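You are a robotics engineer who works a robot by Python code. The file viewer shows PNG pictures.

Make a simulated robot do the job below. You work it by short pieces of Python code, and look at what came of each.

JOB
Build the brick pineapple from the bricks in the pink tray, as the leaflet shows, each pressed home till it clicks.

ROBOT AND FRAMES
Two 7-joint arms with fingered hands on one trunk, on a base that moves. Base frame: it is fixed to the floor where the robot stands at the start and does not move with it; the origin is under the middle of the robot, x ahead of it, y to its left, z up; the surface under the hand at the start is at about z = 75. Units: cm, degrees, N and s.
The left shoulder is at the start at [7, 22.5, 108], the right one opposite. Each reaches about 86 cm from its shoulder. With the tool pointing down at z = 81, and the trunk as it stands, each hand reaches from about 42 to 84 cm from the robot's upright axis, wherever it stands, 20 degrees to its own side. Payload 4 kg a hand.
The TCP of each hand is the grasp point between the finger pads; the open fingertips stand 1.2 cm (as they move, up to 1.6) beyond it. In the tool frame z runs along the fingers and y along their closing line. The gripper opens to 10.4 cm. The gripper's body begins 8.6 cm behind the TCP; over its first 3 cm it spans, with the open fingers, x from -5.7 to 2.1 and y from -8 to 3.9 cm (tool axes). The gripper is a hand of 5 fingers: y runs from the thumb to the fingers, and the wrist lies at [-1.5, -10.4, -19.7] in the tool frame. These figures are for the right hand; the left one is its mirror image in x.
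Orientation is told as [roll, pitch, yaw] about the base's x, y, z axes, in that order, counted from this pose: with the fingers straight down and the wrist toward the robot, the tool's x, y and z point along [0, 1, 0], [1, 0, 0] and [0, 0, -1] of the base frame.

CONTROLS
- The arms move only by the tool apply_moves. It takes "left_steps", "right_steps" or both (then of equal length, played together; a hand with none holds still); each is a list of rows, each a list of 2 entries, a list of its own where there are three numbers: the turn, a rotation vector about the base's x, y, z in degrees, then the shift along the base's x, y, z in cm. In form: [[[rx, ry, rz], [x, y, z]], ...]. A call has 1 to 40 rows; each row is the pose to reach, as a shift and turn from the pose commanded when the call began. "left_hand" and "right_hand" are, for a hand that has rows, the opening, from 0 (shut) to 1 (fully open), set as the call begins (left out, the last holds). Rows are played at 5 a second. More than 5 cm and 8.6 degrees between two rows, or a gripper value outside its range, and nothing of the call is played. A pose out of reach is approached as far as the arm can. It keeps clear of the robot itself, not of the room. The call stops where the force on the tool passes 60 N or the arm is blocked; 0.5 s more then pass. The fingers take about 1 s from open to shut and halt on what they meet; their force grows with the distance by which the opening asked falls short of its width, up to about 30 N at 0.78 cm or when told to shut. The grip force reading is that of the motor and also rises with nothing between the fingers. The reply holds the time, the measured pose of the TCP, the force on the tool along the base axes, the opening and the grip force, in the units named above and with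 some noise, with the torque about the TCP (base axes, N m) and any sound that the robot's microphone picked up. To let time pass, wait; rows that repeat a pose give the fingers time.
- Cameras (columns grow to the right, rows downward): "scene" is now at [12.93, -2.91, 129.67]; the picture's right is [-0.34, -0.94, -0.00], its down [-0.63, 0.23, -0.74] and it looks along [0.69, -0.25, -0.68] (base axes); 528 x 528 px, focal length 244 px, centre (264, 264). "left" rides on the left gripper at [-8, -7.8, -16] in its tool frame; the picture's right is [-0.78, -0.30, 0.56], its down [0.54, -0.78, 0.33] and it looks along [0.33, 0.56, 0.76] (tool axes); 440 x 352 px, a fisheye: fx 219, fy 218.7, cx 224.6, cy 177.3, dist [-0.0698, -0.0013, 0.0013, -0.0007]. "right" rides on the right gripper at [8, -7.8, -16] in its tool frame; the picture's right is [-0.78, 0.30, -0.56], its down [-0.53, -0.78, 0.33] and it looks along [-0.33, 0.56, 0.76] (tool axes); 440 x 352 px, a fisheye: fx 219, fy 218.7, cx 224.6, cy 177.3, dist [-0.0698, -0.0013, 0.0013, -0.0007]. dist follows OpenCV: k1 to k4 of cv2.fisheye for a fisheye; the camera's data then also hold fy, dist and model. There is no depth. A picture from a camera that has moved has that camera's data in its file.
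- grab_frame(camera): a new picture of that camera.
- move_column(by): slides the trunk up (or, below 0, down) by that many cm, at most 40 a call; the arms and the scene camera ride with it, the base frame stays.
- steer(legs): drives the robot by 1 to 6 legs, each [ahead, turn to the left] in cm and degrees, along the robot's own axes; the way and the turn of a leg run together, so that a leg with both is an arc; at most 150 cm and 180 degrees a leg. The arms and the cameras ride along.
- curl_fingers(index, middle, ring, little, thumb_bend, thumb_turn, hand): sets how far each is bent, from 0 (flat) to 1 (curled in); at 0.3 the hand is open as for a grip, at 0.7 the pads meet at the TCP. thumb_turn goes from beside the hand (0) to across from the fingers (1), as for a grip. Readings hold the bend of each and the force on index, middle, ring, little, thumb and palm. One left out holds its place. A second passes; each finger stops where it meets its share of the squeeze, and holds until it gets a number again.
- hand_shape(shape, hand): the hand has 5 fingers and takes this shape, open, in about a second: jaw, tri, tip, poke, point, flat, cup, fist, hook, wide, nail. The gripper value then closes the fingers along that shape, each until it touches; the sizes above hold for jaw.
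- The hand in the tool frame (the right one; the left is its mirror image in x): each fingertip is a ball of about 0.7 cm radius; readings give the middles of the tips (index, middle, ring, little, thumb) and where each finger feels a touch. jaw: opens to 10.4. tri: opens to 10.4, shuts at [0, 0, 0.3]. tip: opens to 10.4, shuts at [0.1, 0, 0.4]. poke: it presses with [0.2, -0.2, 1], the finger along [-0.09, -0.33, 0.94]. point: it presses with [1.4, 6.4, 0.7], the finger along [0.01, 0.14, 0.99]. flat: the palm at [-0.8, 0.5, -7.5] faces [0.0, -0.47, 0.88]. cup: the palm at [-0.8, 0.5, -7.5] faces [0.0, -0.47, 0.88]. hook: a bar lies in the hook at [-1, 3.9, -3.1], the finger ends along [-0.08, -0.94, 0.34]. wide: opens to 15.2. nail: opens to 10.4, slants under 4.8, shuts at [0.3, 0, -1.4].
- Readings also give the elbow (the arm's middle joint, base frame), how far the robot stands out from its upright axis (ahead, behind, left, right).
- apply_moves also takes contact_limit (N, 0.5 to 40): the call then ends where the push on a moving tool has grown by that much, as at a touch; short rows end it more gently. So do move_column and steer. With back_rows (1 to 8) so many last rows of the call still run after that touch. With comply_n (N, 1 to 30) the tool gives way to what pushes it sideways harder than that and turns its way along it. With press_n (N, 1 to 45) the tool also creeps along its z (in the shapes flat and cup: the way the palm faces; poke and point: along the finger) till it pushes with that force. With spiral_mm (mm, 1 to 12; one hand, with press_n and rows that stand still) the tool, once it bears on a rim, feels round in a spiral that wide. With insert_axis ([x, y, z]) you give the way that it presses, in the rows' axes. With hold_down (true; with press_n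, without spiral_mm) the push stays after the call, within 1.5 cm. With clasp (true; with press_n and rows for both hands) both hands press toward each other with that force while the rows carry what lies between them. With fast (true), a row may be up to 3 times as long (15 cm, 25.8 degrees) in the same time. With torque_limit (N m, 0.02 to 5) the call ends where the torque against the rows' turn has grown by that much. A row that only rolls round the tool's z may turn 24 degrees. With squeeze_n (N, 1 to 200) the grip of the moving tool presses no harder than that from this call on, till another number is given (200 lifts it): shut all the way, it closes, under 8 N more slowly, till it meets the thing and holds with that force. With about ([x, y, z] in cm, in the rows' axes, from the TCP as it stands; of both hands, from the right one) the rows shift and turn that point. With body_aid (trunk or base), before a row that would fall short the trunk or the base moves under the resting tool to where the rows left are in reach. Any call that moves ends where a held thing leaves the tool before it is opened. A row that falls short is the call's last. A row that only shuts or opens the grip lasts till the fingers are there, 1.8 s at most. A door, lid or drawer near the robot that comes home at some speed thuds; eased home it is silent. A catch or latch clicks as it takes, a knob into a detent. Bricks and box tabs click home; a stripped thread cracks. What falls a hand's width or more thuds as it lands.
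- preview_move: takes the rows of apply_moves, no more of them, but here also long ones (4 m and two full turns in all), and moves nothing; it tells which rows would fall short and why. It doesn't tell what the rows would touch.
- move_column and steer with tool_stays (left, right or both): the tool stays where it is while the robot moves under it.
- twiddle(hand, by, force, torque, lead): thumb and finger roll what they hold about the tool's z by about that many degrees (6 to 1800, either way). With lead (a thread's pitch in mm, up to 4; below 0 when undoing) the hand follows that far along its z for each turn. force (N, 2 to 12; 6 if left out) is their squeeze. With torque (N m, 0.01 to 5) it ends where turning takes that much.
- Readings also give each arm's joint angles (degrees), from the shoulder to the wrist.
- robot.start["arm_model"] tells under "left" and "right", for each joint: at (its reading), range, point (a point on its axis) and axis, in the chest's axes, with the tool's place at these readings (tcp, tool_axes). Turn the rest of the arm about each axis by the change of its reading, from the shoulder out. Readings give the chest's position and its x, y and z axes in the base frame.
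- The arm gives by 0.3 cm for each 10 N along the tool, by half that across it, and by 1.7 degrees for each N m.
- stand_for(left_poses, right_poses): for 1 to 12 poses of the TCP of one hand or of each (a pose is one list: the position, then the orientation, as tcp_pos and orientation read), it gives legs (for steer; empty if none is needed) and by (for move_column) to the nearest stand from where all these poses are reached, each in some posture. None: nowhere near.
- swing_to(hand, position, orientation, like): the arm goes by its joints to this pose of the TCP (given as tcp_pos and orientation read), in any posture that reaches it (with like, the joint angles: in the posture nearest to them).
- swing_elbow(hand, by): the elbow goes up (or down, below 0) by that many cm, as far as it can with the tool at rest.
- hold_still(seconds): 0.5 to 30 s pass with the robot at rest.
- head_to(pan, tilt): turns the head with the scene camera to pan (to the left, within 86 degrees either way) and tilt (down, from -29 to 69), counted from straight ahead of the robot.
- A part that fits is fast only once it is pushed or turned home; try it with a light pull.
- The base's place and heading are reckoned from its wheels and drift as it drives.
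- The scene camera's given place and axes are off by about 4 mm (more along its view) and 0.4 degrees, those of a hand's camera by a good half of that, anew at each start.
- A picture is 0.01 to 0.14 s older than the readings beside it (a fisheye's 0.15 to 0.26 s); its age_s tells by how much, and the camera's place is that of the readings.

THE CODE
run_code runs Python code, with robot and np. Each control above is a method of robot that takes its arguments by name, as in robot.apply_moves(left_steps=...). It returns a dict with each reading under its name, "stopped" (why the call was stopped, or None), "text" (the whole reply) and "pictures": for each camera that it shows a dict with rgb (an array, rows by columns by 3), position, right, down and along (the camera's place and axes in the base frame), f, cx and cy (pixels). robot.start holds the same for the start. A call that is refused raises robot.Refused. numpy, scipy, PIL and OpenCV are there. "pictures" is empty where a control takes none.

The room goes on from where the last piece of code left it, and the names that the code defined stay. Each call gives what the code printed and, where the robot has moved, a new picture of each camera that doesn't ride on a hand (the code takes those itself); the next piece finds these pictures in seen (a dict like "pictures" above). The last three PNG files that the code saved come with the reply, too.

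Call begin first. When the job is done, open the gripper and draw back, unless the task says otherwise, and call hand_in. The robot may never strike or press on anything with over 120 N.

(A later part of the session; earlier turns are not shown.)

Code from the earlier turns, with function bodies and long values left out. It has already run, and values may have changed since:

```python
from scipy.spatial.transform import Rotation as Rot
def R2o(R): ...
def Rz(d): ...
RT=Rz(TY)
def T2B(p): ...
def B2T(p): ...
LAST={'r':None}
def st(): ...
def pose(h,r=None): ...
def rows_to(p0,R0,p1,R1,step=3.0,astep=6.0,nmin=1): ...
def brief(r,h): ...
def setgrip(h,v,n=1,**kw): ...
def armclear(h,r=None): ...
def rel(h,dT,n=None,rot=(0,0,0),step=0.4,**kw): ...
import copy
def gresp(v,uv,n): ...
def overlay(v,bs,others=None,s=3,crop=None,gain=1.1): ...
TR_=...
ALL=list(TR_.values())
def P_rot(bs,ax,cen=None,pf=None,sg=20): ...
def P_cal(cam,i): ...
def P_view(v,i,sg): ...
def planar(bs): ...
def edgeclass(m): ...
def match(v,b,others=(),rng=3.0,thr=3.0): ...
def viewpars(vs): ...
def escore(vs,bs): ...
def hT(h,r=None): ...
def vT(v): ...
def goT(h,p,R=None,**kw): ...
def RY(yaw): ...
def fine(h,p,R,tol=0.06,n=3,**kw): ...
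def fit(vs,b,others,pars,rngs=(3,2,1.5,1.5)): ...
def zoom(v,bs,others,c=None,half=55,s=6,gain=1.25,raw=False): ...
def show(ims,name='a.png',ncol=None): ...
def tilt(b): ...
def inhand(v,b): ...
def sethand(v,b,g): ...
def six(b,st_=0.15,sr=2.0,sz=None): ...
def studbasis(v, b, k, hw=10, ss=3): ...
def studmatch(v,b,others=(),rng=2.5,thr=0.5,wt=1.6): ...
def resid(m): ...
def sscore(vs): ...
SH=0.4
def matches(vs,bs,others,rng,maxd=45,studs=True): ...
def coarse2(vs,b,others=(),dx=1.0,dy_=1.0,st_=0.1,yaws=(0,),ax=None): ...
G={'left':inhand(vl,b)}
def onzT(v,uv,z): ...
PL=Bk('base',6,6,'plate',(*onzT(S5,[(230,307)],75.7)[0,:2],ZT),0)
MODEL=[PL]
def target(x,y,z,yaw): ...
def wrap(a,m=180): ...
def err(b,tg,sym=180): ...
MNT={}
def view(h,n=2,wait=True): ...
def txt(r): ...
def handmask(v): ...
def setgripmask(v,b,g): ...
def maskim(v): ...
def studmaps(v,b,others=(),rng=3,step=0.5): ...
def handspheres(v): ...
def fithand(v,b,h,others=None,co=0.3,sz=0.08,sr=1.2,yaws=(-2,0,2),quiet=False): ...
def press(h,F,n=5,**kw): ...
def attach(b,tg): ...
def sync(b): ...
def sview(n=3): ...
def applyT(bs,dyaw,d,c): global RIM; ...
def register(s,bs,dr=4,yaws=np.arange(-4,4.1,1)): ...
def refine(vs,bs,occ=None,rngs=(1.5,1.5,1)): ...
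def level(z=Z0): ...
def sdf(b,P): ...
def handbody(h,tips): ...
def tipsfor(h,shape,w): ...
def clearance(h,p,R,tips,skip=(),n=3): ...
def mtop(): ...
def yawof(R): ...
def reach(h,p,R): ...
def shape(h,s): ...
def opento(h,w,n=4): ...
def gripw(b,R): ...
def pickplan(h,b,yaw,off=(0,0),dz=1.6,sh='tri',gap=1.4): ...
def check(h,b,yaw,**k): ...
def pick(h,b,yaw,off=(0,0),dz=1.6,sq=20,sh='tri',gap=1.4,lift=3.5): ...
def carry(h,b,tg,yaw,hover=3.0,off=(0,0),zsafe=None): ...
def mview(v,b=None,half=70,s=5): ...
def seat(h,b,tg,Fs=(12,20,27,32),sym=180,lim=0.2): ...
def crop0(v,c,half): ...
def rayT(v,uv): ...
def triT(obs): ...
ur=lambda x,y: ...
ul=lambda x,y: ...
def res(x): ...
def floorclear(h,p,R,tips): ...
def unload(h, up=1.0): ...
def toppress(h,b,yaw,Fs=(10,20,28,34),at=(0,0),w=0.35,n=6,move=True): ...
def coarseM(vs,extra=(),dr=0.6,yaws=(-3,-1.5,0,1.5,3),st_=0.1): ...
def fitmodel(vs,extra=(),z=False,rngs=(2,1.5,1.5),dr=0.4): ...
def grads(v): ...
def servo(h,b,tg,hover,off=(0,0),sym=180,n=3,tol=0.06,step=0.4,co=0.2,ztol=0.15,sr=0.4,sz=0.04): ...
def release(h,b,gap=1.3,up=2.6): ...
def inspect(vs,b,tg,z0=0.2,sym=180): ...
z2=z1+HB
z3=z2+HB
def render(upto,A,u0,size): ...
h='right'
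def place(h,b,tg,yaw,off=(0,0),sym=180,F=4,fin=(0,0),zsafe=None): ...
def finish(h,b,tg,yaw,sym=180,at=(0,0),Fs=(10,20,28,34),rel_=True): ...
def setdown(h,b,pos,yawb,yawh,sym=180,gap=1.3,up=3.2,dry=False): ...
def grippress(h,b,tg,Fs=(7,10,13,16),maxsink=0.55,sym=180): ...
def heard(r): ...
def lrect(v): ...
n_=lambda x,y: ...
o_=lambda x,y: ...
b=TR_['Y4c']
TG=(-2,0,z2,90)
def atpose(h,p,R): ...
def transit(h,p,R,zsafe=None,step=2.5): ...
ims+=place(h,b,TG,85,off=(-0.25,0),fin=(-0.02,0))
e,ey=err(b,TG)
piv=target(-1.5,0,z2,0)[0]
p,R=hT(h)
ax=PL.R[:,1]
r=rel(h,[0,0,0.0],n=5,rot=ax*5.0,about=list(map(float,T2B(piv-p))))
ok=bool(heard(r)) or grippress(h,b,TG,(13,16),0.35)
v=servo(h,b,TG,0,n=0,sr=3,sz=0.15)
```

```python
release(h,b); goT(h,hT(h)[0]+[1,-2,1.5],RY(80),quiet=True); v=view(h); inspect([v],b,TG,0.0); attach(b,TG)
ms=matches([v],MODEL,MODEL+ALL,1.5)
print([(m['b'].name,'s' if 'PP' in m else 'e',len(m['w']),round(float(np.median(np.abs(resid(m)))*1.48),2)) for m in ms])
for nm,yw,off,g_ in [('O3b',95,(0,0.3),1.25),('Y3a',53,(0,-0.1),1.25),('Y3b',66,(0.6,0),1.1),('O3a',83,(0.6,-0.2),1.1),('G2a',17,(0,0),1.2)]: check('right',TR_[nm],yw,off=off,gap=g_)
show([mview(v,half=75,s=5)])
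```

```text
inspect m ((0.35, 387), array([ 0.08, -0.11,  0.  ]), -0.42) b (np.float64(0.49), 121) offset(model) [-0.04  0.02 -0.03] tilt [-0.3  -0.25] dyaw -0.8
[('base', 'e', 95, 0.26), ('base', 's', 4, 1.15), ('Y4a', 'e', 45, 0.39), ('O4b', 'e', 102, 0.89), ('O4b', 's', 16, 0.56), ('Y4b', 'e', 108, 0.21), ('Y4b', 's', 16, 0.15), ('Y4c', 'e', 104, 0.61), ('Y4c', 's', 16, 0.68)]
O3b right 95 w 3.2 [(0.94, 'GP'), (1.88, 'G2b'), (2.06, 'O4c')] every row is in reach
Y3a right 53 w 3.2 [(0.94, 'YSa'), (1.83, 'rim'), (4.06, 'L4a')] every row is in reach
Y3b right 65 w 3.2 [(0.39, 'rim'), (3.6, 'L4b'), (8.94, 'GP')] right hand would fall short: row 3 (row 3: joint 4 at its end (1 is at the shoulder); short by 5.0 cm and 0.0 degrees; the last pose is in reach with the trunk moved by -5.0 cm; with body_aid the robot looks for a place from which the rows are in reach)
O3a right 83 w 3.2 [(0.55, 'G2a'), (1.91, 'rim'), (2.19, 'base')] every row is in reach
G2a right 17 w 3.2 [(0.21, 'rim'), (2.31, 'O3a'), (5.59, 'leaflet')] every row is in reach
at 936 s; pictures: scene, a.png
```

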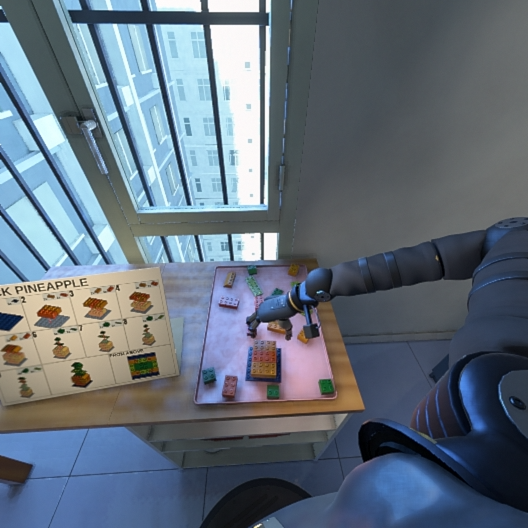

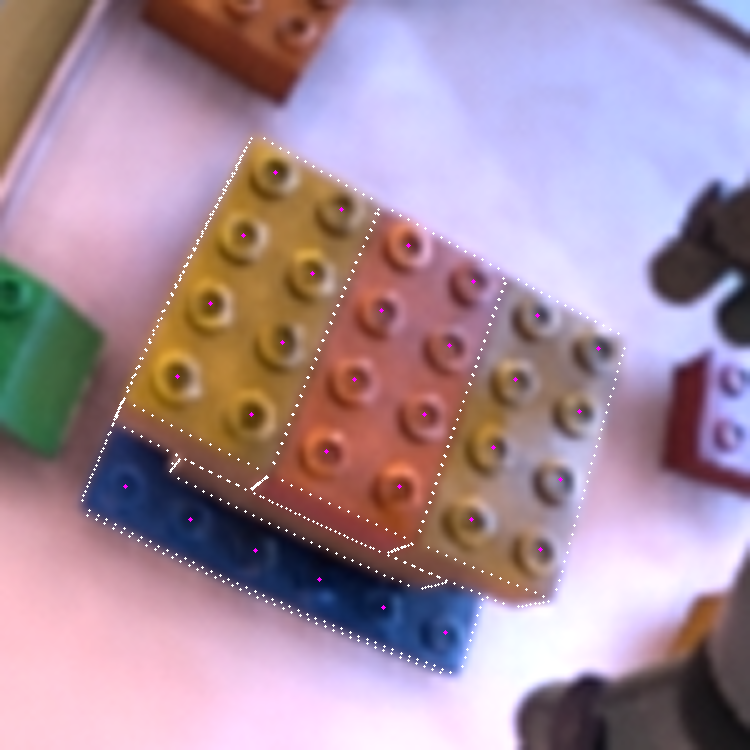

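```python
def audit(vs,names=None):
    for x in MODEL:
        if names and x.name not in names: continue
        y=copy.deepcopy(x); oth=[y]+[o for o in MODEL if o is not x]
        s=fit(vs,y,oth,six(y,0.3,1.0,0.2),(1.5,1.5))
        if s: print(x.name,s,(y.p-x.p)@PL.R,tilt(y),round(wrap(y.yaw-x.yaw),1))
audit([v])
b=TR_['O3b']; TG=(-1.5,-1,z3,0)
ims=pick(h,b,95,off=(0,0.3),gap=1.25,dz=1.7,sq=14)[1:]; armclear(h)
ims+=place(h,b,TG,85); show(ims,ncol=3)
```

```text
base (np.float64(0.15), 100) [0.03 0.   0.06] [-0.04  0.71] -0.0
Y4a (np.float64(0.14), 45) [ 0.03 -0.02  0.1 ] [0.75 0.  ] -0.4
O4b (np.float64(0.79), 118) [-0.01 -0.05 -0.14] [0.55 1.13] 0.2
Y4b (np.float64(0.15), 124) [0.   0.03 0.06] [-0.03  0.22] 0.0
Y4c (np.float64(0.45), 119) [-0.04  0.02 -0.03] [-0.19  0.03] -0.5
look (np.float64(0.19), 93) [ 0.01 -0.01  0.  ] 4.4 open 4.48
gripped (np.float64(0.29), 65) [-0.11 -0.29  1.61] yaw off -0.4 w 1.7 [6.4, 6.4, 0.0, 0.0, 13.1, 0.0]
inhand (np.float64(0.13), 60) [-0.11 -0.33  1.6 ] tilt [-1.4   0.28] yaw 4.25
right elbow [ 73.02 -46.26 114.15] wrist [ 93.41 -26.96 100.19] forearm-leaf 36.0 cam-leaf 32.3 hand-leaf 28.7 q [74.6, 50.7, -102.5, 68.5, 129.5, -43.7, -71.9]
servo m (0.6, 399) [ 0.05 -0.05] -0.4 | b 0.26 65 [-0.13 -0.33  1.61] tilt [-2.03  0.2 ] | err(model) [ 0.14 -0.02 -1.58] -0.8
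servo m (0.56, 397) [-0.03  0.06] -0.03 | b 0.19 65 [-0.13 -0.34  1.6 ] tilt [-2.21  0.3 ] | err(model) [-0.07 -0.04 -1.18] 0.1
servo m (0.55, 392) [-0.01 -0.  ] 0.0 | b 0.18 64 [-0.13 -0.35  1.6 ] tilt [-2.39  0.32] | err(model) [-0.06 -0.05 -1.18] 0.2
servo m (0.53, 389) [-0.    0.02] -0.02 | b 0.18 62 [-0.13 -0.34  1.6 ] tilt [-2.32  0.22] | err(model) [-0.05 -0.05 -0.72] 0.3
servo m (0.54, 392) [ 0.01 -0.11] 0.25 | b 0.21 61 [-0.13 -0.34  1.6 ] tilt [-2.39  0.23] | err(model) [ 0.1  -0.03 -0.64] 0.5
press 4 d [ 0.02  0.06 -0.35] z 81.88 F [-0.41, 0.04, 2.24] [-0.8, -1.3, 3.9] o [-0.2, 0.1, 65.7] []
servo m (0.64, 399) [0.01 0.01] -0.19 | b 0.13 62 [-0.14 -0.34  1.6 ] tilt [-2.23  0.1 ] | err(model) [ 0.08  0.09 -0.29] -0.0
at 960 s; pictures: scene, a.png
```

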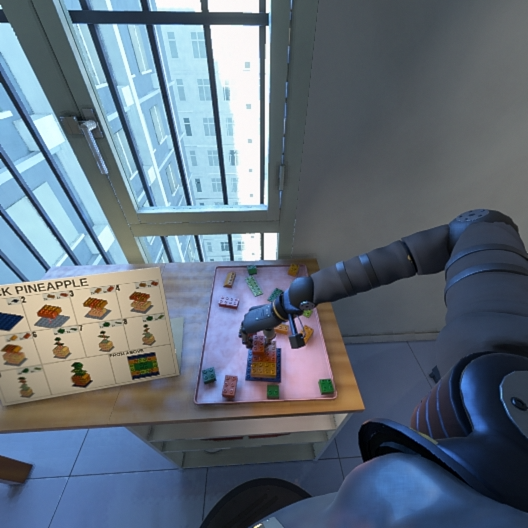

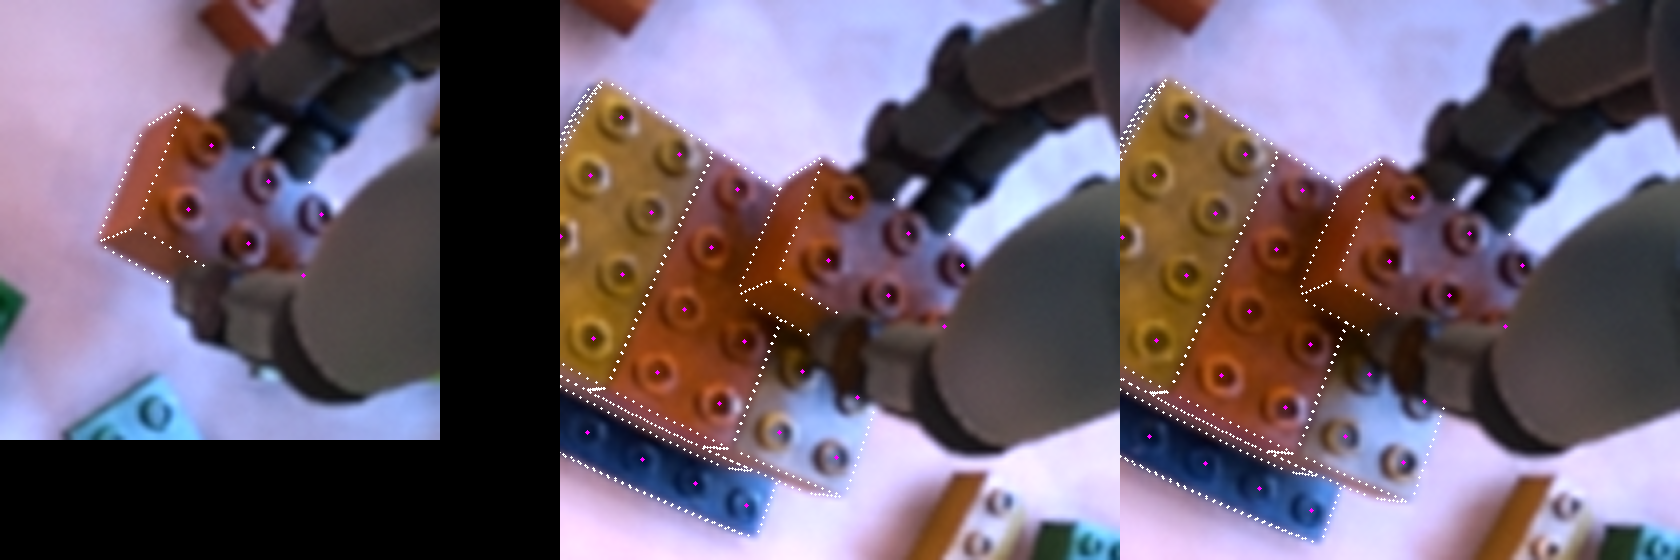

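```python
def finish(h,b,tg,yaw,sym=180,atM=(0,0),Fs=(10,18,24,30),rel_=True,lim=0.15):
    if rel_: release(h,b)
    v1=view(h); d=inspect([v1],b,tg,0.25,sym); ims=[mview(v1,b,s=4)]
    if np.linalg.norm(d[:2])>lim or np.abs(tilt(b)).max()>5 or d[2]>0.6: print('CHECK: not true'); return False,ims
    b.R=Rz(b.yaw); at=(b.R.T@PL.R@np.array([atM[0],atM[1],0]))[:2]
    ok,v=toppress(h,b,yaw,Fs,at)
    rel(h,[0,0,1.2],step=0.6); opento(h,8); v2=view(h); fitmodel([v2],[b]+ALL,dr=0.7); d=inspect([v2],b,tg,0.0,sym); ims.append(mview(v2,b,s=4))
    if ok: attach(b,tg)
    print('clicked' if ok else 'NO CLICK'); return ok,ims
r,ex=press(h,6,5)
ok,ims=finish(h,b,TG,85,atM=(0.2,0)); show(ims)
```

```text
press 6 d [ 0.    0.   -0.02] z 81.86 F [-0.2, -0.98, 5.09] [0.1, 0.5, 5.2] o [-0.2, 0.0, 65.7] []
inspect m ((0.7, 396), array([-0.02,  0.11,  0.  ]), -0.11) b (np.float64(0.17), 87) offset(model) [-0.07 -0.08  0.19] tilt [-1.85 -0.99] dyaw -0.1
press 4 d [ 0.06 -0.01 -0.58] z 83.34 F [-0.28, -0.32, 1.56] [0.0, -0.8, 2.4] o [0.1, 0.0, 65.7] []
press 10 d [-0.02  0.11 -0.05] z 83.29 F [-0.3, -0.95, 7.97] [-2.2, -2.7, 9.5] o [0.2, -0.4, 65.8] []
press 18 d [-0.13  0.04 -0.14] z 83.15 F [-1.46, -2.52, 15.85] [-1.1, -3.1, 19.6] o [-0.1, -0.8, 65.8] []
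press 24 d [ 0.05  0.01 -0.03] z 83.12 F [-1.8, -4.43, 22.77] [-2.3, -5.7, 23.7] o [-0.1, -1.1, 65.9] []
press 30 d [-0.03 -0.   -0.02] z 83.1 F [-1.61, -7.61, 29.3] [-1.3, -8.0, 29.8] o [0.1, -1.3, 65.8] []
[[0.78, 0.79, 0.36], [-0.89, 0.93, 0.3], [-2.5, -0.69, -5.42], [-3.65, -0.85, -6.19], [-0.05, -0.86, 0.31]]
inspect m ((0.72, 281), array([0.04, 0.06, 0.  ]), -1.26) b (np.float64(0.73), 84) offset(model) [ 0.2   0.12 -0.04] tilt [-3.49 -0.81] dyaw -1.1
NO CLICK
at 987 s; pictures: scene, a.png
```

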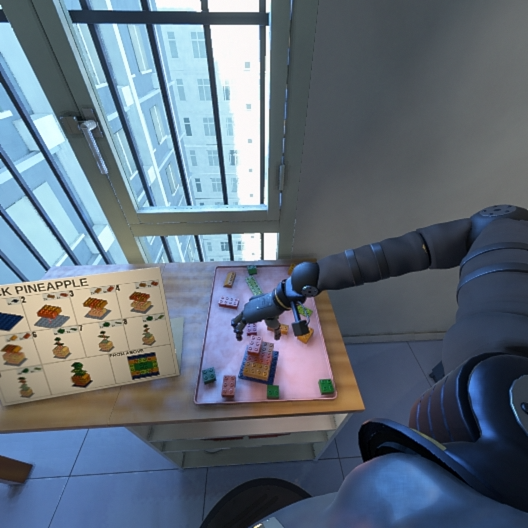

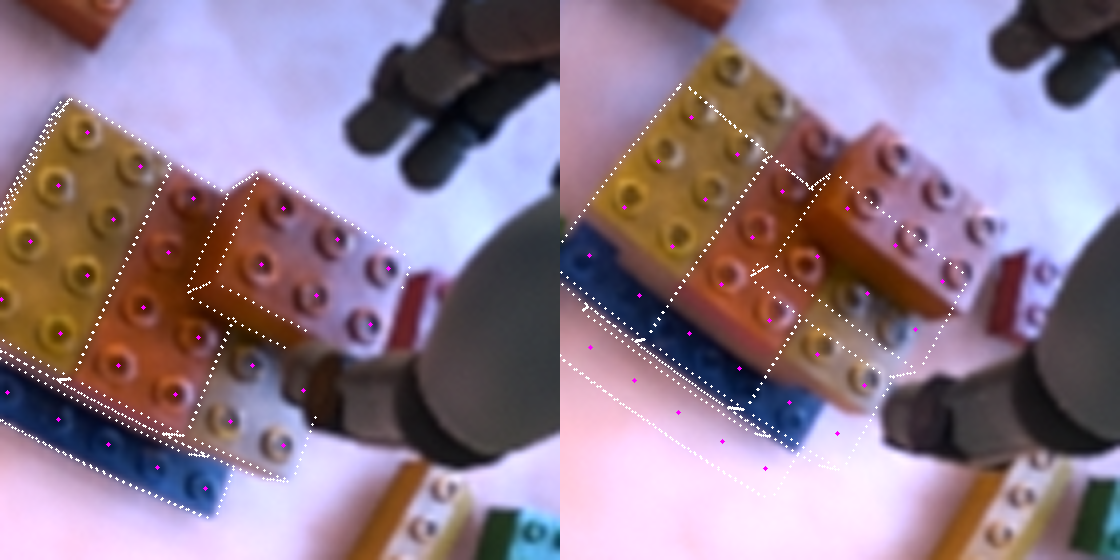

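```python
def findmodel(vs,extra=(),dr=2.2):
    print(coarseM(vs,extra,dr,yaws=np.arange(-12,12.1,1.5),st_=0.15)); print(fitmodel(vs,extra),PL.p,PL.yaw)
v2=view(h); findmodel([v2],ALL); inspect([v2],b,TG,0.1); audit([v2])
ims=[mview(v2,b,s=4)]
goT(h,np.array([76,-26,88.]),RY(60),quiet=True)
# low view: lean the hand so that the camera looks at the model's right side
def lookpose(h,cam,tgt,roll_pref):
    # tool pose with camera at cam, the target ~25 deg off axis on the free side, nearest to roll_pref
    t,Rm=MNT[h]; sx=-1 if h=='right' else 1
    dl=Rm@np.array([sx*np.sin(np.radians(28)),0,np.cos(np.radians(28))]); d=np.array(tgt,float)-cam; d/=np.linalg.norm(d)
    a_=roll_pref@dl; ax=np.cross(a_,d); R=Rot.from_rotvec(ax/np.linalg.norm(ax)*np.arccos(a_@d)).as_matrix()@roll_pref
    return np.array(cam)-R@t,R
for cam in ([72,-39,90.],[91,-24,90.]):
    p,R=lookpose(h,np.array(cam),PL.p+[0,0,4],RY(60 if cam[0]<80 else 130)); print(p,R2o(RT@R),clearance(h,p,R,tipsfor(h,'tri',8),[],3),floorclear(h,p,R,tipsfor(h,'tri',8)),robot.preview_move(right_steps=rows_to(*pose(h),T2B(p),RT@R,4,8))['text'].split('\n')[0])
show(ims)
```

```text
(np.float64(107.6), array([0.5 , 1.85, 0.  ]), np.float64(-1.5))
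((0.37, 429), array([-0.05,  0.01,  0.  ]), 0.82) [ 70.34 -16.56  75.47] 166.0209433308198
inspect m ((0.33, 386), array([-0.01,  0.  ,  0.  ]), 0.06) b (np.float64(0.29), 124) offset(model) [-0.06 -0.01  0.13] tilt [-4.68  1.25] dyaw -0.1
base (np.float64(0.11), 67) [-0.02 -0.   -0.01] [ 0.07 -0.03] -0.2
Y4a (np.float64(0.06), 41) [-0.   -0.03  0.02] [0.14 0.06] -0.2
O4b (np.float64(0.51), 98) [ 0.   -0.02 -0.08] [ 0.65 -0.14] -1.1
Y4b (np.float64(0.18), 122) [0.   0.02 0.05] [ 0.18 -0.22] 0.4
Y4c (np.float64(0.55), 101) [-0.08  0.02  0.06] [-0.11 -0.07] -1.3
[ 79.86 -24.05  80.01] [ 29.9  -35.67  39.46] [(-0.78, 'Y3a'), (1.8, 'YSa'), (4.0, 'rim')] 0.88 every row is in reach
[ 80.49 -10.54  80.34] [ 26.56 -36.83 108.76] [(-0.69, 'R2'), (4.03, 'O4c'), (4.92, 'YSa')] 1.12 right hand would fall short: row 10, 11 (row 10: the arm is stretched; short by 0.3 cm and 1.0 degrees; the last pose is in reach with the trunk moved by -10.0 cm; with body_aid the robot looks for a place from which the rows are in reach)
at 989 s; pictures: scene, a.png
```

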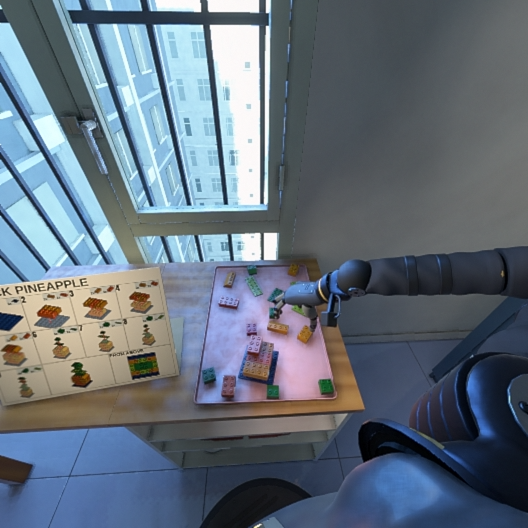

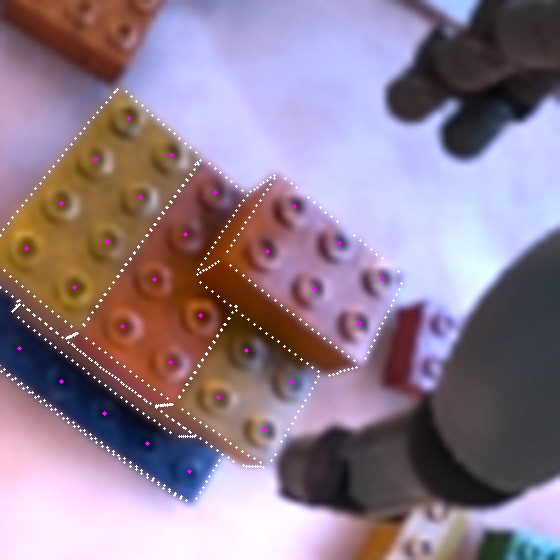

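```python
def press2(h,F,shift=(0,0,0),n=6):
    z0=hT(h)[0]; d=T2B(shift)
    rows=[[[0,0,0],list(map(float,d*min(1,(i+1)/2)))] for i in range(n)]
    r=robot.apply_moves(**{h+'_steps':rows},press_n=F); LAST['r']=r; ex=' '.join(heard(r))
    f=B2T(r.get(h+'_mean force',r[h+'_contact_force'])); f2=B2T(r[h+'_contact_force']); f=(f+f2)/2
    print('  press',F,'d',hT(h)[0]-z0,'z',round(hT(h)[0][2],2),'F(T)',f,ex,r['stopped'] or ''); return r,ex,f
KL=0.03
def ramp(h,Fs,maxsink=0.9):
    z0=hT(h)[0][2]; sh=np.zeros(3)
    for F in Fs:
        r,ex,f=press2(h,F,sh)
        if 'click' in ex: return True
        if r['stopped'] or 'pop' in ex or z0-hT(h)[0][2]>maxsink: print('  ramp stopped'); return False
        sh=np.array([f[0],f[1],0])*KL*(np.linalg.norm(f[:2])>0.8)
    return False
def unload(h,up=1.0):
    for i in range(8):
        f=B2T(LAST['r'].get(h+'_mean force',LAST['r'][h+'_contact_force']))
        if i and f[2]<1.2: break
        r=rel(h,[f[0]*KL*0.7,f[1]*KL*0.7,max(0.15,f[2]*0.035)],n=2); 
        if heard(r): print('unload',heard(r))
        st()
    if up: rel(h,[0,0,up],step=0.5)
def toppress(h,b,yaw,Fs=(9,14,19,24,29),at=(0,0),w=0.35,move=True):
    R=RY(yaw+wrap(b.yaw-yaw,90)); top_=b.W(np.array([[at[0],at[1],b.h+SH]]))[0]
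    if move: transit(h,top_+[0,0,2.4],R,zsafe=top_[2]+2.6)
    shape(h,'tri'); opento(h,w,5); r=st(); t=np.array(r[h+'_fingertips']); cy=(t[0,1]/2+t[1,1]/2+t[4,1])/2
    p=top_+[0,0,1.5]-R[:,1]*cy
    fine(h,p,R,contact_limit=3)
    r,ex,f=press2(h,4); ok='click' in ex or ramp(h,Fs)
    v=view(h); unload(h,1.5); return ok,v
def tpress(h,b,tg,yaw,atM=(0,0),Fs=(9,14,19,24,29),sym=180,s=4):
    b.R=Rz(b.yaw); at=(b.R.T@PL.R@np.array([atM[0],atM[1],0]))[:2]
    ok,v=toppress(h,b,yaw,Fs,at)
    rel(h,[0,0,1.2],step=0.6); opento(h,8); v2=view(h); 
    p,y=target(*tg); b.p=p
    coarseM([v2],ALL,1.0,yaws=np.arange(-6,6.1,1.5),st_=0.125); d=inspect([v2],b,tg,0.0,sym)
    if ok: attach(b,tg)
    print('clicked' if ok else 'NO CLICK'); return ok,[mview(v2,b,s=s)]
def finish(h,b,tg,yaw,sym=180,atM=(0,0),Fs=(9,14,19,24,29),rel_=True,lim=0.15):
    if rel_: release(h,b)
    v1=view(h); d=inspect([v1],b,tg,0.25,sym); ims=[mview(v1,b,s=4)]
    if np.linalg.norm(d[:2])>lim or np.abs(tilt(b)).max()>5 or d[2]>0.6: print('CHECK: not true'); return False,ims
    up=(-b.R[:,2]@PL.R)[:2]; atM=np.array(atM)+np.clip(up*8,-0.35,0.35)   # press nearer the side that stands high
    ok,im=tpress(h,b,tg,yaw,atM,Fs,sym); return ok,ims+im
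ok,ims=tpress(h,b,TG,76,atM=(0.2,0.55)); show(ims)
```

```text
press 4 d [ 0.01  0.07 -0.97] z 83.08 F(T) [-0.35 -0.41  1.51]  
  press 9 d [ 0.11  0.03 -0.09] z 82.99 F(T) [ 0.02 -2.4   8.48]  
  press 14 d [-0.02  0.02 -0.02] z 82.97 F(T) [ 0.39 -2.48 13.3 ]  
  press 19 d [-0.24 -0.17 -0.18] z 82.79 F(T) [-1.14 -3.36 19.12]  
  press 24 d [ 0.01  0.   -0.02] z 82.77 F(T) [-0.33 -2.19 22.62] heard: click 
inspect m ((0.5, 385), array([-0.07, -0.02,  0.  ]), 0.11) b (np.float64(0.22), 129) offset(model) [-0.06 -0.03 -0.  ] tilt [-0.21 -0.76] dyaw 0.3
clicked
at 1014 s; pictures: scene, a.png
```

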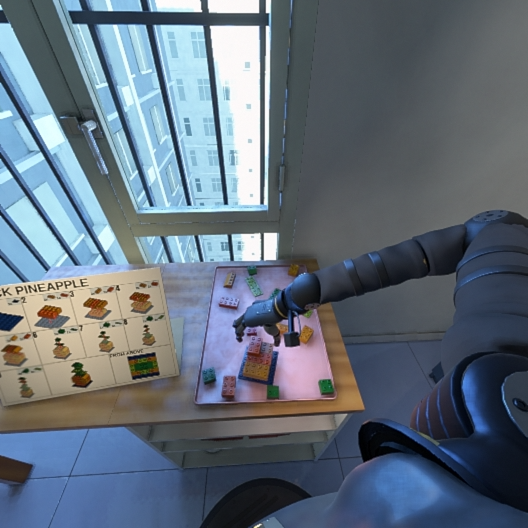

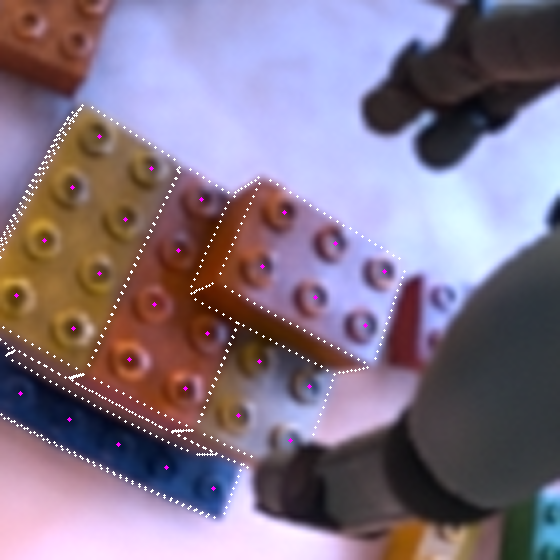

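```python
b=TR_['Y3a']; TG=(1.5,-1,z3,0)
ims=pick(h,b,53,off=(0,-0.05),gap=1.25,dz=1.7,sq=14)[1:]; armclear(h)
ims+=place(h,b,TG,78,off=(0.25,0),fin=(0.02,0)); armclear(h); show(ims,ncol=3)
```

```text
look (np.float64(0.2), 109) [-0.04 -0.19  0.  ] -37.6 open 4.45
gripped (np.float64(0.26), 73) [-0.05 -0.3   1.81] yaw off 2.2 w 1.67 [7.5, 7.1, 0.0, 0.0, 14.8, 0.1]
inhand (np.float64(0.1), 74) [-0.04 -0.3   1.84] tilt [-0.92  0.61] yaw -36.08
right elbow [ 61.49 -62.04 118.75] wrist [ 73.77 -40.02 100.43] forearm-leaf 47.5 cam-leaf 40.1 hand-leaf 37.3 q [79.9, 86.2, -119.7, 115.9, 47.3, -20.3, 31.0]
servo m (0.39, 393) [ 0.01 -0.14] 0.18 | b 0.22 76 [ 0.   -0.33  1.8 ] tilt [-0.66  0.38] | err(model) [-0.49  0.11 -3.11] -0.0
servo m (0.42, 379) [-0.07  0.1 ] -0.1 | b 0.22 75 [ 0.   -0.33  1.8 ] tilt [-0.59  0.34] | err(model) [-0.2  -0.06 -2.6 ] 0.3
servo m (0.4, 379) [-0. -0.] 0.07 | b 0.23 77 [-0.   -0.32  1.8 ] tilt [-0.67  0.36] | err(model) [-0.2  -0.04 -2.6 ] -0.0
servo m (0.35, 345) [ 0.09 -0.03] -0.05 | b 0.28 62 [ 0.01 -0.33  1.8 ] tilt [-0.69  0.34] | err(model) [-0.31  0.08 -0.75] -0.1
servo m (0.4, 345) [0. 0.] -0.02 | b 0.26 62 [ 0.01 -0.33  1.8 ] tilt [-0.7   0.33] | err(model) [-0.31  0.08 -0.75] -0.1
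servo m (0.38, 345) [ 0.03 -0.09] 0.17 | b 0.16 69 [-0.   -0.35  1.8 ] tilt [-0.76  0.18] | err(model) [ 0.02 -0.11 -0.82] -0.3
servo m (0.35, 347) [0.   0.15] -0.12 | b 0.27 73 [-0.01 -0.34  1.8 ] tilt [-0.6   0.74] | err(model) [-0.03  0.07 -0.65] -0.2
press 4 d [ 0.06  0.05 -0.35] z 82.09 F [0.46, -0.26, 2.65] [0.0, 0.4, 4.2] o [0.3, -0.1, 54.6] []
servo m (0.41, 341) [-0.09 -0.02] -0.13 | b 0.38 63 [-0.01 -0.33  1.8 ] tilt [-0.51  0.52] | err(model) [ 0.03  0.06 -0.3 ] -0.1
right elbow [ 70.3  -52.4  115.63] wrist [ 67.12 -24.42 101.76] forearm-leaf 34.2 cam-leaf 32.1 hand-leaf 19.8 q [77.4, 62.7, -115.7, 126.9, 33.0, -34.3, 45.5]
at 1042 s; pictures: scene, a.png
```

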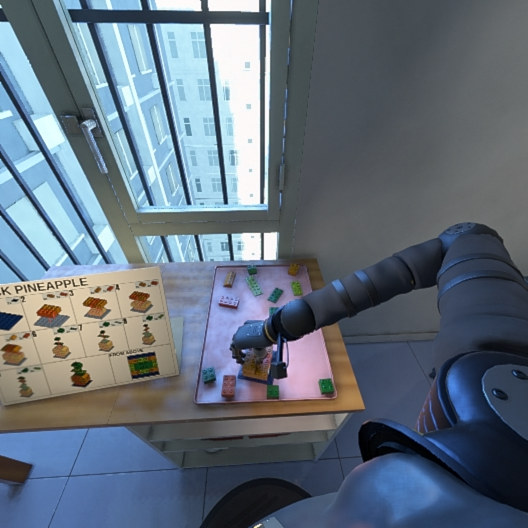

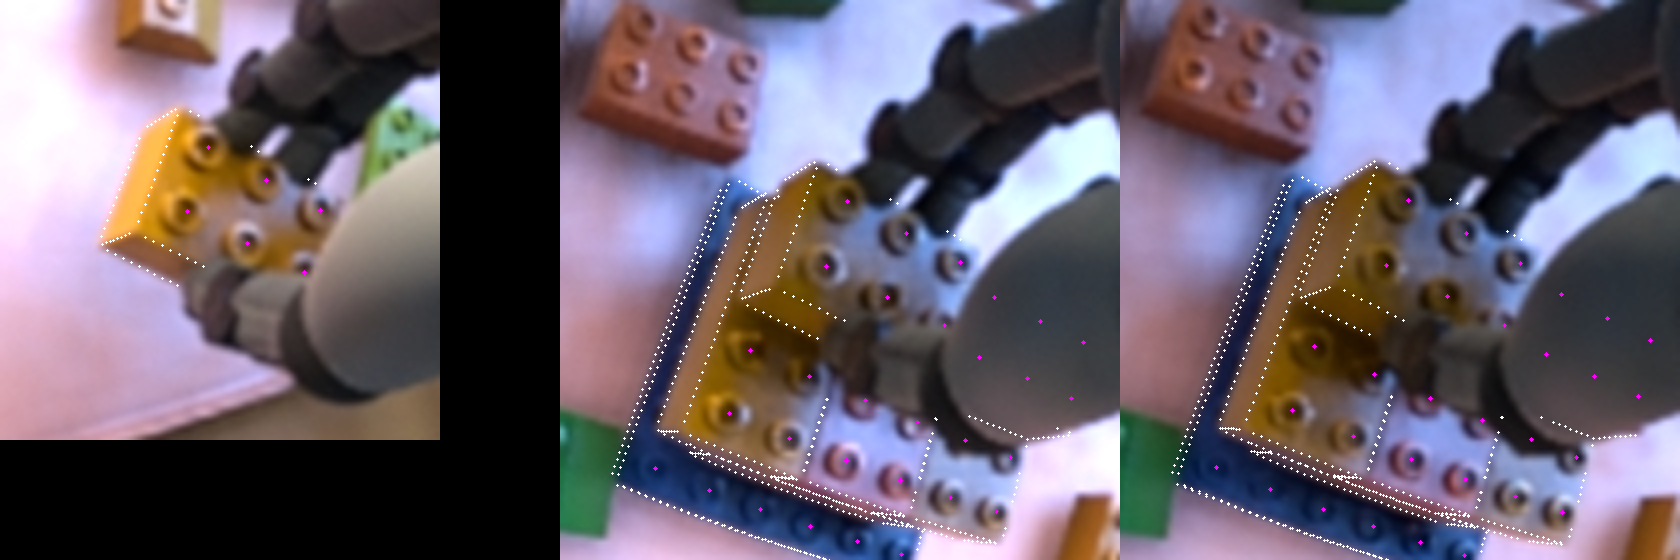

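```python
ok,ims=finish(h,b,TG,76,atM=(-0.15,0.1)); show(ims)
```

```text
inspect m ((0.37, 335), array([-0.06,  0.02,  0.  ]), -0.02) b (np.float64(0.24), 99) offset(model) [-0.09 -0.06  0.2 ] tilt [-1.51 -1.06] dyaw -0.0
  press 4 d [ 0.06 -0.01 -0.24] z 83.63 F(T) [0.03 0.01 4.33]  
  press 9 d [-0.1   0.18 -0.13] z 83.5 F(T) [0.38 0.9  7.42]  
  press 14 d [-0.03  0.18 -0.05] z 83.45 F(T) [ 0.4   0.47 13.28]  
  press 19 d [-0.02  0.03 -0.03] z 83.42 F(T) [ 0.28  0.29 18.11]  
  press 24 d [ 0.14 -0.04 -0.16] z 83.26 F(T) [ 0.9  -1.65 23.35]  
  press 29 d [ 0.01 -0.19  0.02] z 83.28 F(T) [ 0.15 -5.24 28.23]  
inspect m ((0.4, 344), array([-0.04,  0.03,  0.  ]), 0.19) b (np.float64(0.22), 114) offset(model) [-0.05 -0.1  -0.08] tilt [-0.03  0.1 ] dyaw 0.3
NO CLICK
at 1073 s; pictures: scene, a.png
```

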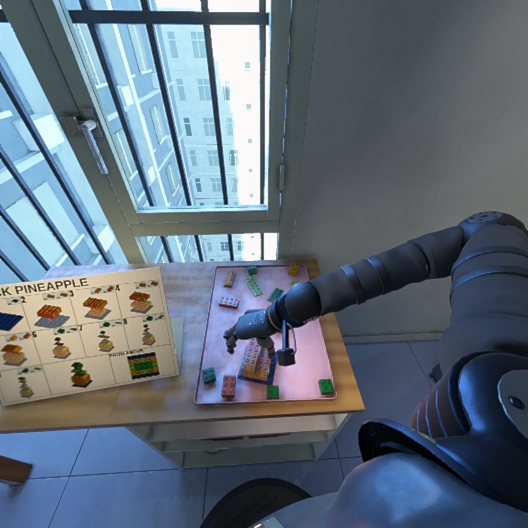

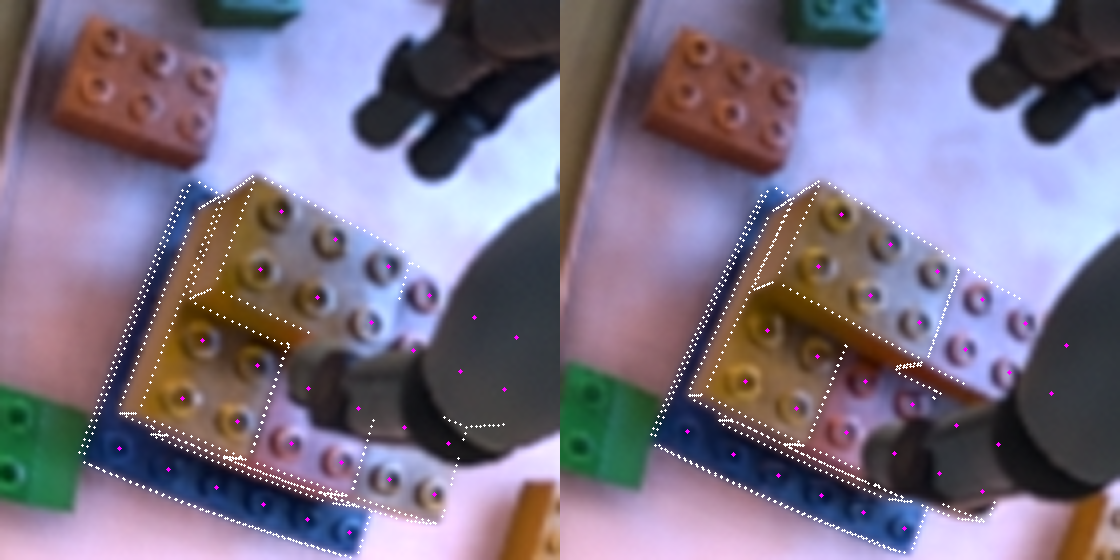

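```python
SND=[]
class Rob:
    def __init__(s,r): s._r=r
    def __getattr__(s,n):
        a=getattr(s._r,n)
        if not callable(a): return a
        def f(*x,**k):
            r=a(*x,**k)
            if isinstance(r,dict) and r.get('heard'): SND.append((r.get('t'),n,r['heard'])); print('   >> heard',r['heard'],'at',r.get('t'),'in',n)
            return r
        return f
if not isinstance(robot,Rob) and type(robot).__name__!='Rob': robot=Rob(robot)
vs=[]
for p,yw in (([70,-22,86.],-14),([75,-19,86.],30),([68,-16,86.],150)):
    print(reach(h,np.array(p),RY(yw))); transit(h,np.array(p),RY(yw),zsafe=86); v=view(h,4); vs.append(v); inspect([v],b,TG,0.03); audit([v],['O3b'])
show([zoom(v,[b],[],c=PL.p+[0,0,5],half=60,s=5,raw=True) for v in vs])
```

```text
every row is in reach
inspect m ((0.23, 402), array([ 0.02, -0.03,  0.  ]), 0.0) b (np.float64(0.23), 98) offset(model) [ 0.14  0.02 -0.09] tilt [-0.78  3.32] dyaw -0.0
O3b (np.float64(0.51), 110) [ 0.05 -0.02  0.11] [ 0.12 -0.88] -0.2
every row is in reach
inspect m ((0.33, 397), array([ 0.03, -0.03,  0.  ]), -0.02) b (np.float64(0.34), 93) offset(model) [ 0.09 -0.07 -0.06] tilt [1.92 1.43] dyaw 0.3
O3b (np.float64(0.34), 104) [-0.02 -0.05  0.02] [ 1.24 -1.21] -0.4
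every row is in reach
inspect m ((0.28, 438), array([0.22, 0.1 , 0.  ]), 0.02) b (np.float64(0.36), 98) offset(model) [ 0.05 -0.09  0.05] tilt [1.2  1.22] dyaw 0.3
O3b (np.float64(0.15), 58) [-0.01 -0.08 -0.06] [ 0.41 -0.2 ] -0.1
at 1084 s; pictures: scene, a.png
```

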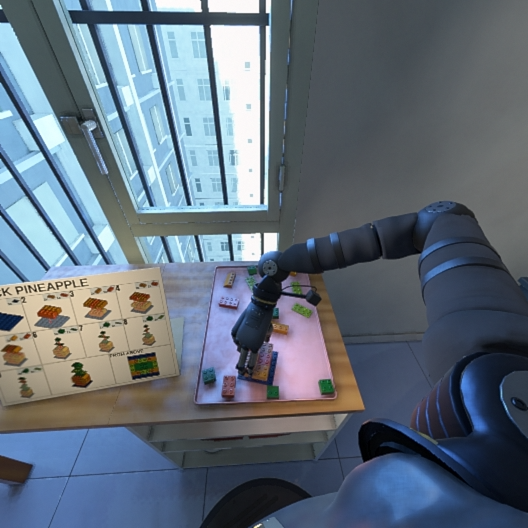

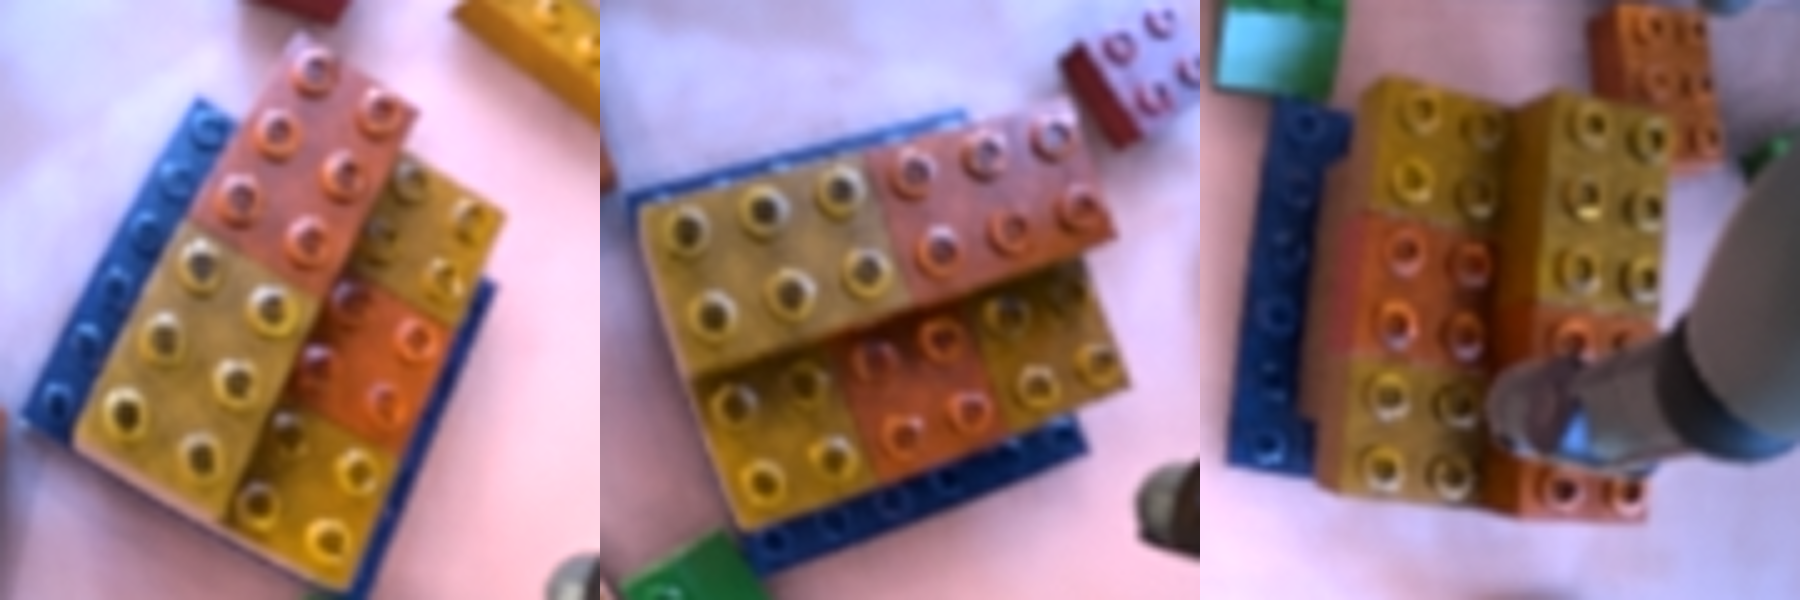

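```python
transit(h,np.array([70,-17,87.]),RY(76),zsafe=86); v=view(h); inspect([v],b,TG,0.03)
ok,ims=tpress(h,b,TG,76,atM=(0.55,0.1),Fs=(9,14,19,24)); show(ims)
```

```text
inspect m ((0.37, 397), array([-0.18, -0.16,  0.  ]), -0.12) b (np.float64(0.34), 129) offset(model) [ 0.07  0.04 -0.02] tilt [-1.7   2.36] dyaw 0.6
  press 4 d [-0.09  0.08 -0.58] z 83.4 F(T) [1.16 0.64 2.27]  
  press 9 d [-0.03  0.09 -0.07] z 83.33 F(T) [0.37 0.07 8.01]  
  press 14 d [-0.   -0.02  0.  ] z 83.33 F(T) [ 0.23 -1.99 15.18]  
  press 19 d [-0.    0.01 -0.01] z 83.32 F(T) [ 0.61 -2.07 18.81]  
  press 24 d [-0.05  0.12  0.05] z 83.37 F(T) [-0.24 -0.35 23.98] heard: click 
inspect m ((0.32, 314), array([0.04, 0.01, 0.  ]), -0.0) b (np.float64(0.17), 114) offset(model) [-0.05 -0.07 -0.14] tilt [0.15 0.07] dyaw 0.2
clicked
at 1111 s; pictures: scene, a.png
```

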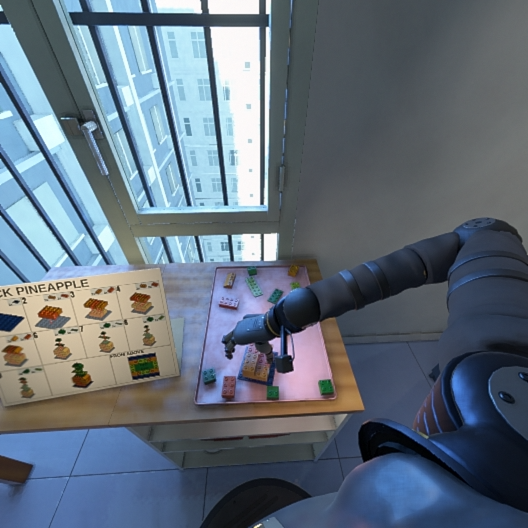

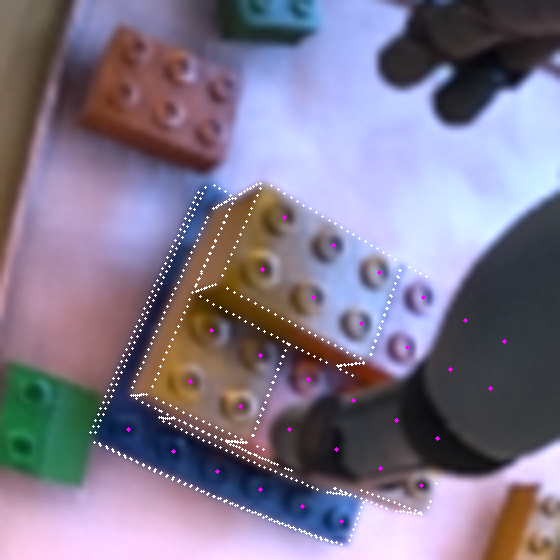

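```python
def wrapit():
    if type(globals()['robot']).__name__!='Rob': globals()['robot']=Rob(globals()['robot'])
wrapit()
print(PL.p,PL.yaw)
def slidemodel(h,d,dyaw,zg,yawh=80,w=6.4,sq=7):
    yh=yawh+wrap(PL.yaw-yawh,90); R=RY(yh); p=PL.p+[0,0,zg]+R[:,1]*0.25
    print(clearance(h,p,R,tipsfor(h,'tri',w+1.5),[],4))
    shape(h,'tri'); transit(h,p+[0,0,max(3,mtop()-p[2]+2)],R); opento(h,w+1.6)
    r=goT(h,p,R,step=0.5,contact_limit=3,quiet=True); assert not r['stopped']
    setgrip(h,(w-2)/10.4,6,squeeze_n=sq)
    r=rel(h,[d[0],d[1],0],rot=(0,0,dyaw),n=max(4,int(np.linalg.norm(d)/0.35),int(abs(dyaw)/2.5))); brief(r,h)
    opento(h,w+1.8,5); rel(h,[0,0,mtop()-p[2]+3],step=0.8)
    c=PL.p.copy(); Q=Rz(dyaw)
    for x in MODEL: x.p=c+Q@(x.p-c)+[d[0],d[1],0]; x.R=Q@x.R
    v=view(h); print(fitmodel([v],ALL,dr=0.8),PL.p,PL.yaw); return v
v=slidemodel(h,np.array([71.6,-20.5])-PL.p[:2],wrap(177-PL.yaw),z2+1.4)
for nm in ('GSa','O3a'): x=TR_[nm]; p0=x.p.copy(); coarse2([v],x,ALL+MODEL,0.6,0.6,0.1,yaws=(-6,-3,0,3,6)); print(nm,fit([v],x,ALL+MODEL,planar([x])),x.p-p0,x.yaw)
show([overlay(v,ALL+MODEL,s=3,crop=(20,50,320,330))])
```

```text
[ 70.24 -16.42  75.47] 166.2356532005267
[(0.18, 'O3b'), (0.52, 'O4b'), (0.76, 'Y4a'), (1.24, 'O4a')]
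right T [ 71.65 -20.19  79.49] o [0.0, 0.1, 67.5] F [-0.2, 0.1, 0.8] w 5.9 stop None {}
((0.37, 485), array([-0.11,  0.  ,  0.  ]), 0.35) [ 71.49 -20.5   75.47] 177.34992047509255
GSa (np.float64(0.34), 93) [-0.2  -0.06  0.  ] -94.06179789152803
O3a (np.float64(0.14), 110) [-0.    0.22  0.  ] -2.447090479303778
at 1126 s; pictures: scene, a.png
```

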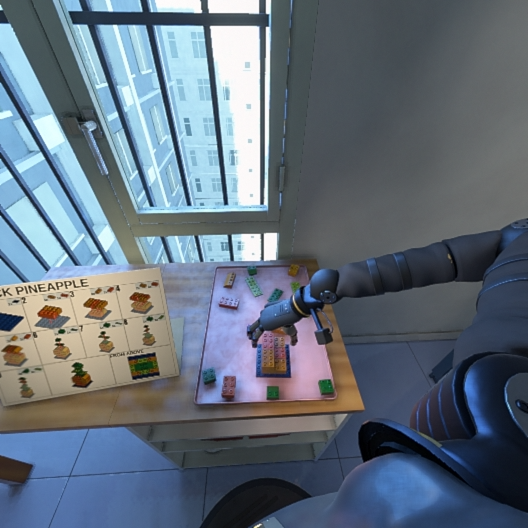

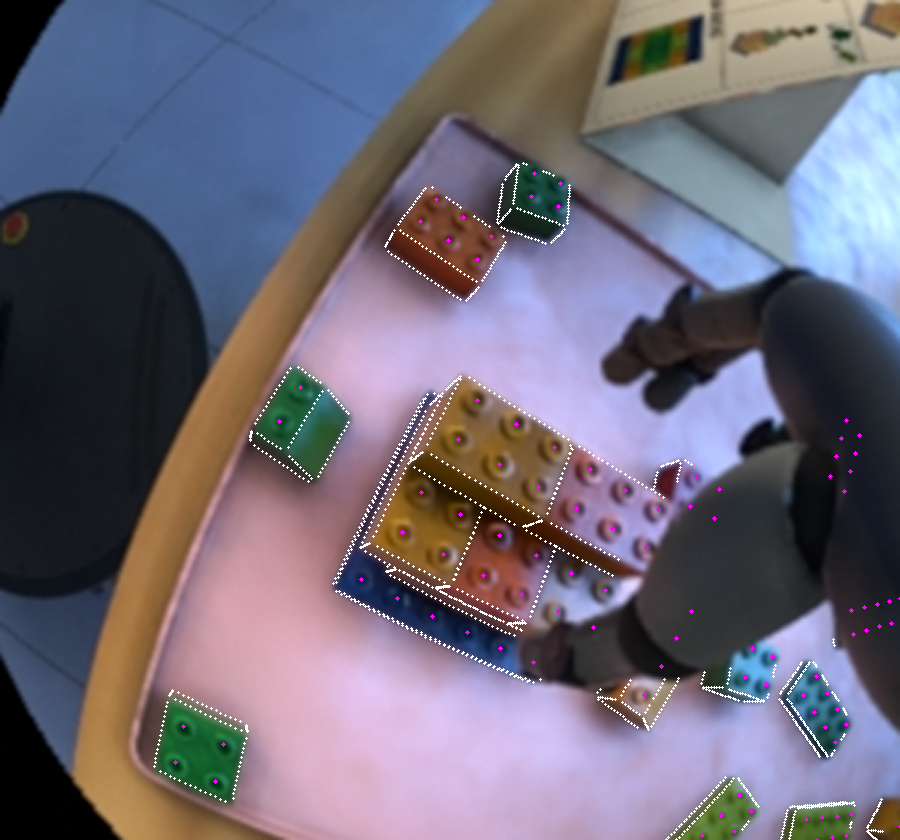

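```python
wrapit()
def column(by):
    for hh in ('left','right'):
        if by<0: assert hT(hh)[0][2]+by>(mtop()+3 if hh=='right' else 95),hh
    robot.move_column(by=by); r=st(); print('chest',r['chest position'][2])
transit(h,np.array([84,-30,97.]),RY(66)); column(-8)
b=TR_['Y3b']; check(h,b,66,off=(0.6,0),gap=1.1)
ims=pick(h,b,66,off=(0.6,0),gap=1.1,dz=1.75,sq=10)[1:]; armclear(h)
ims+=setdown(h,b,(79.3,-31),8,98); armclear(h); show(ims)
```

```text
chest 112.44
Y3b right 65 w 3.2 [(0.39, 'rim'), (3.6, 'L4b'), (8.94, 'GP')] every row is in reach
look (np.float64(0.32), 99) [-0.31  0.16  0.  ] -24.4 open 4.57
gripped (np.float64(0.13), 58) [-0.67 -0.18  1.63] yaw off 0.6 w 2.58 [5.5, 4.1, 0.1, 0.1, 9.6, 0.0]
inhand (np.float64(0.08), 59) [-0.66 -0.2   1.62] tilt [-0.17  0.27] yaw -24.06
right elbow [ 74.02 -44.55 108.12] wrist [103.62 -40.23 100.38] forearm-leaf 50.2 cam-leaf 43.6 hand-leaf 48.1 q [80.7, 49.1, -100.5, 34.1, 136.5, -56.4, -68.2]
setdown yaw 98 [(3.1, 'YSa'), (3.5, 'L4a')] [(1.11, 'rim'), (1.16, 'YSa'), (1.96, 'base')]
press 2 d [ 0.07 -0.08 -0.6 ] z 77.18 F [-0.13, 0.17, 0.06] [-0.2, 0.5, 0.0] o [-0.2, 0.0, 78.4] []
down (np.float64(0.19), 86) [ 79.24 -30.94  75.47] 8.3
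right elbow [ 61.24 -62.08 111.37] wrist [ 81.2  -40.89 100.19] forearm-leaf 48.0 cam-leaf 46.7 hand-leaf 37.1 q [83.3, 86.9, -105.1, 107.6, 118.9, -48.3, -67.1]
at 1158 s; pictures: scene, a.png
```

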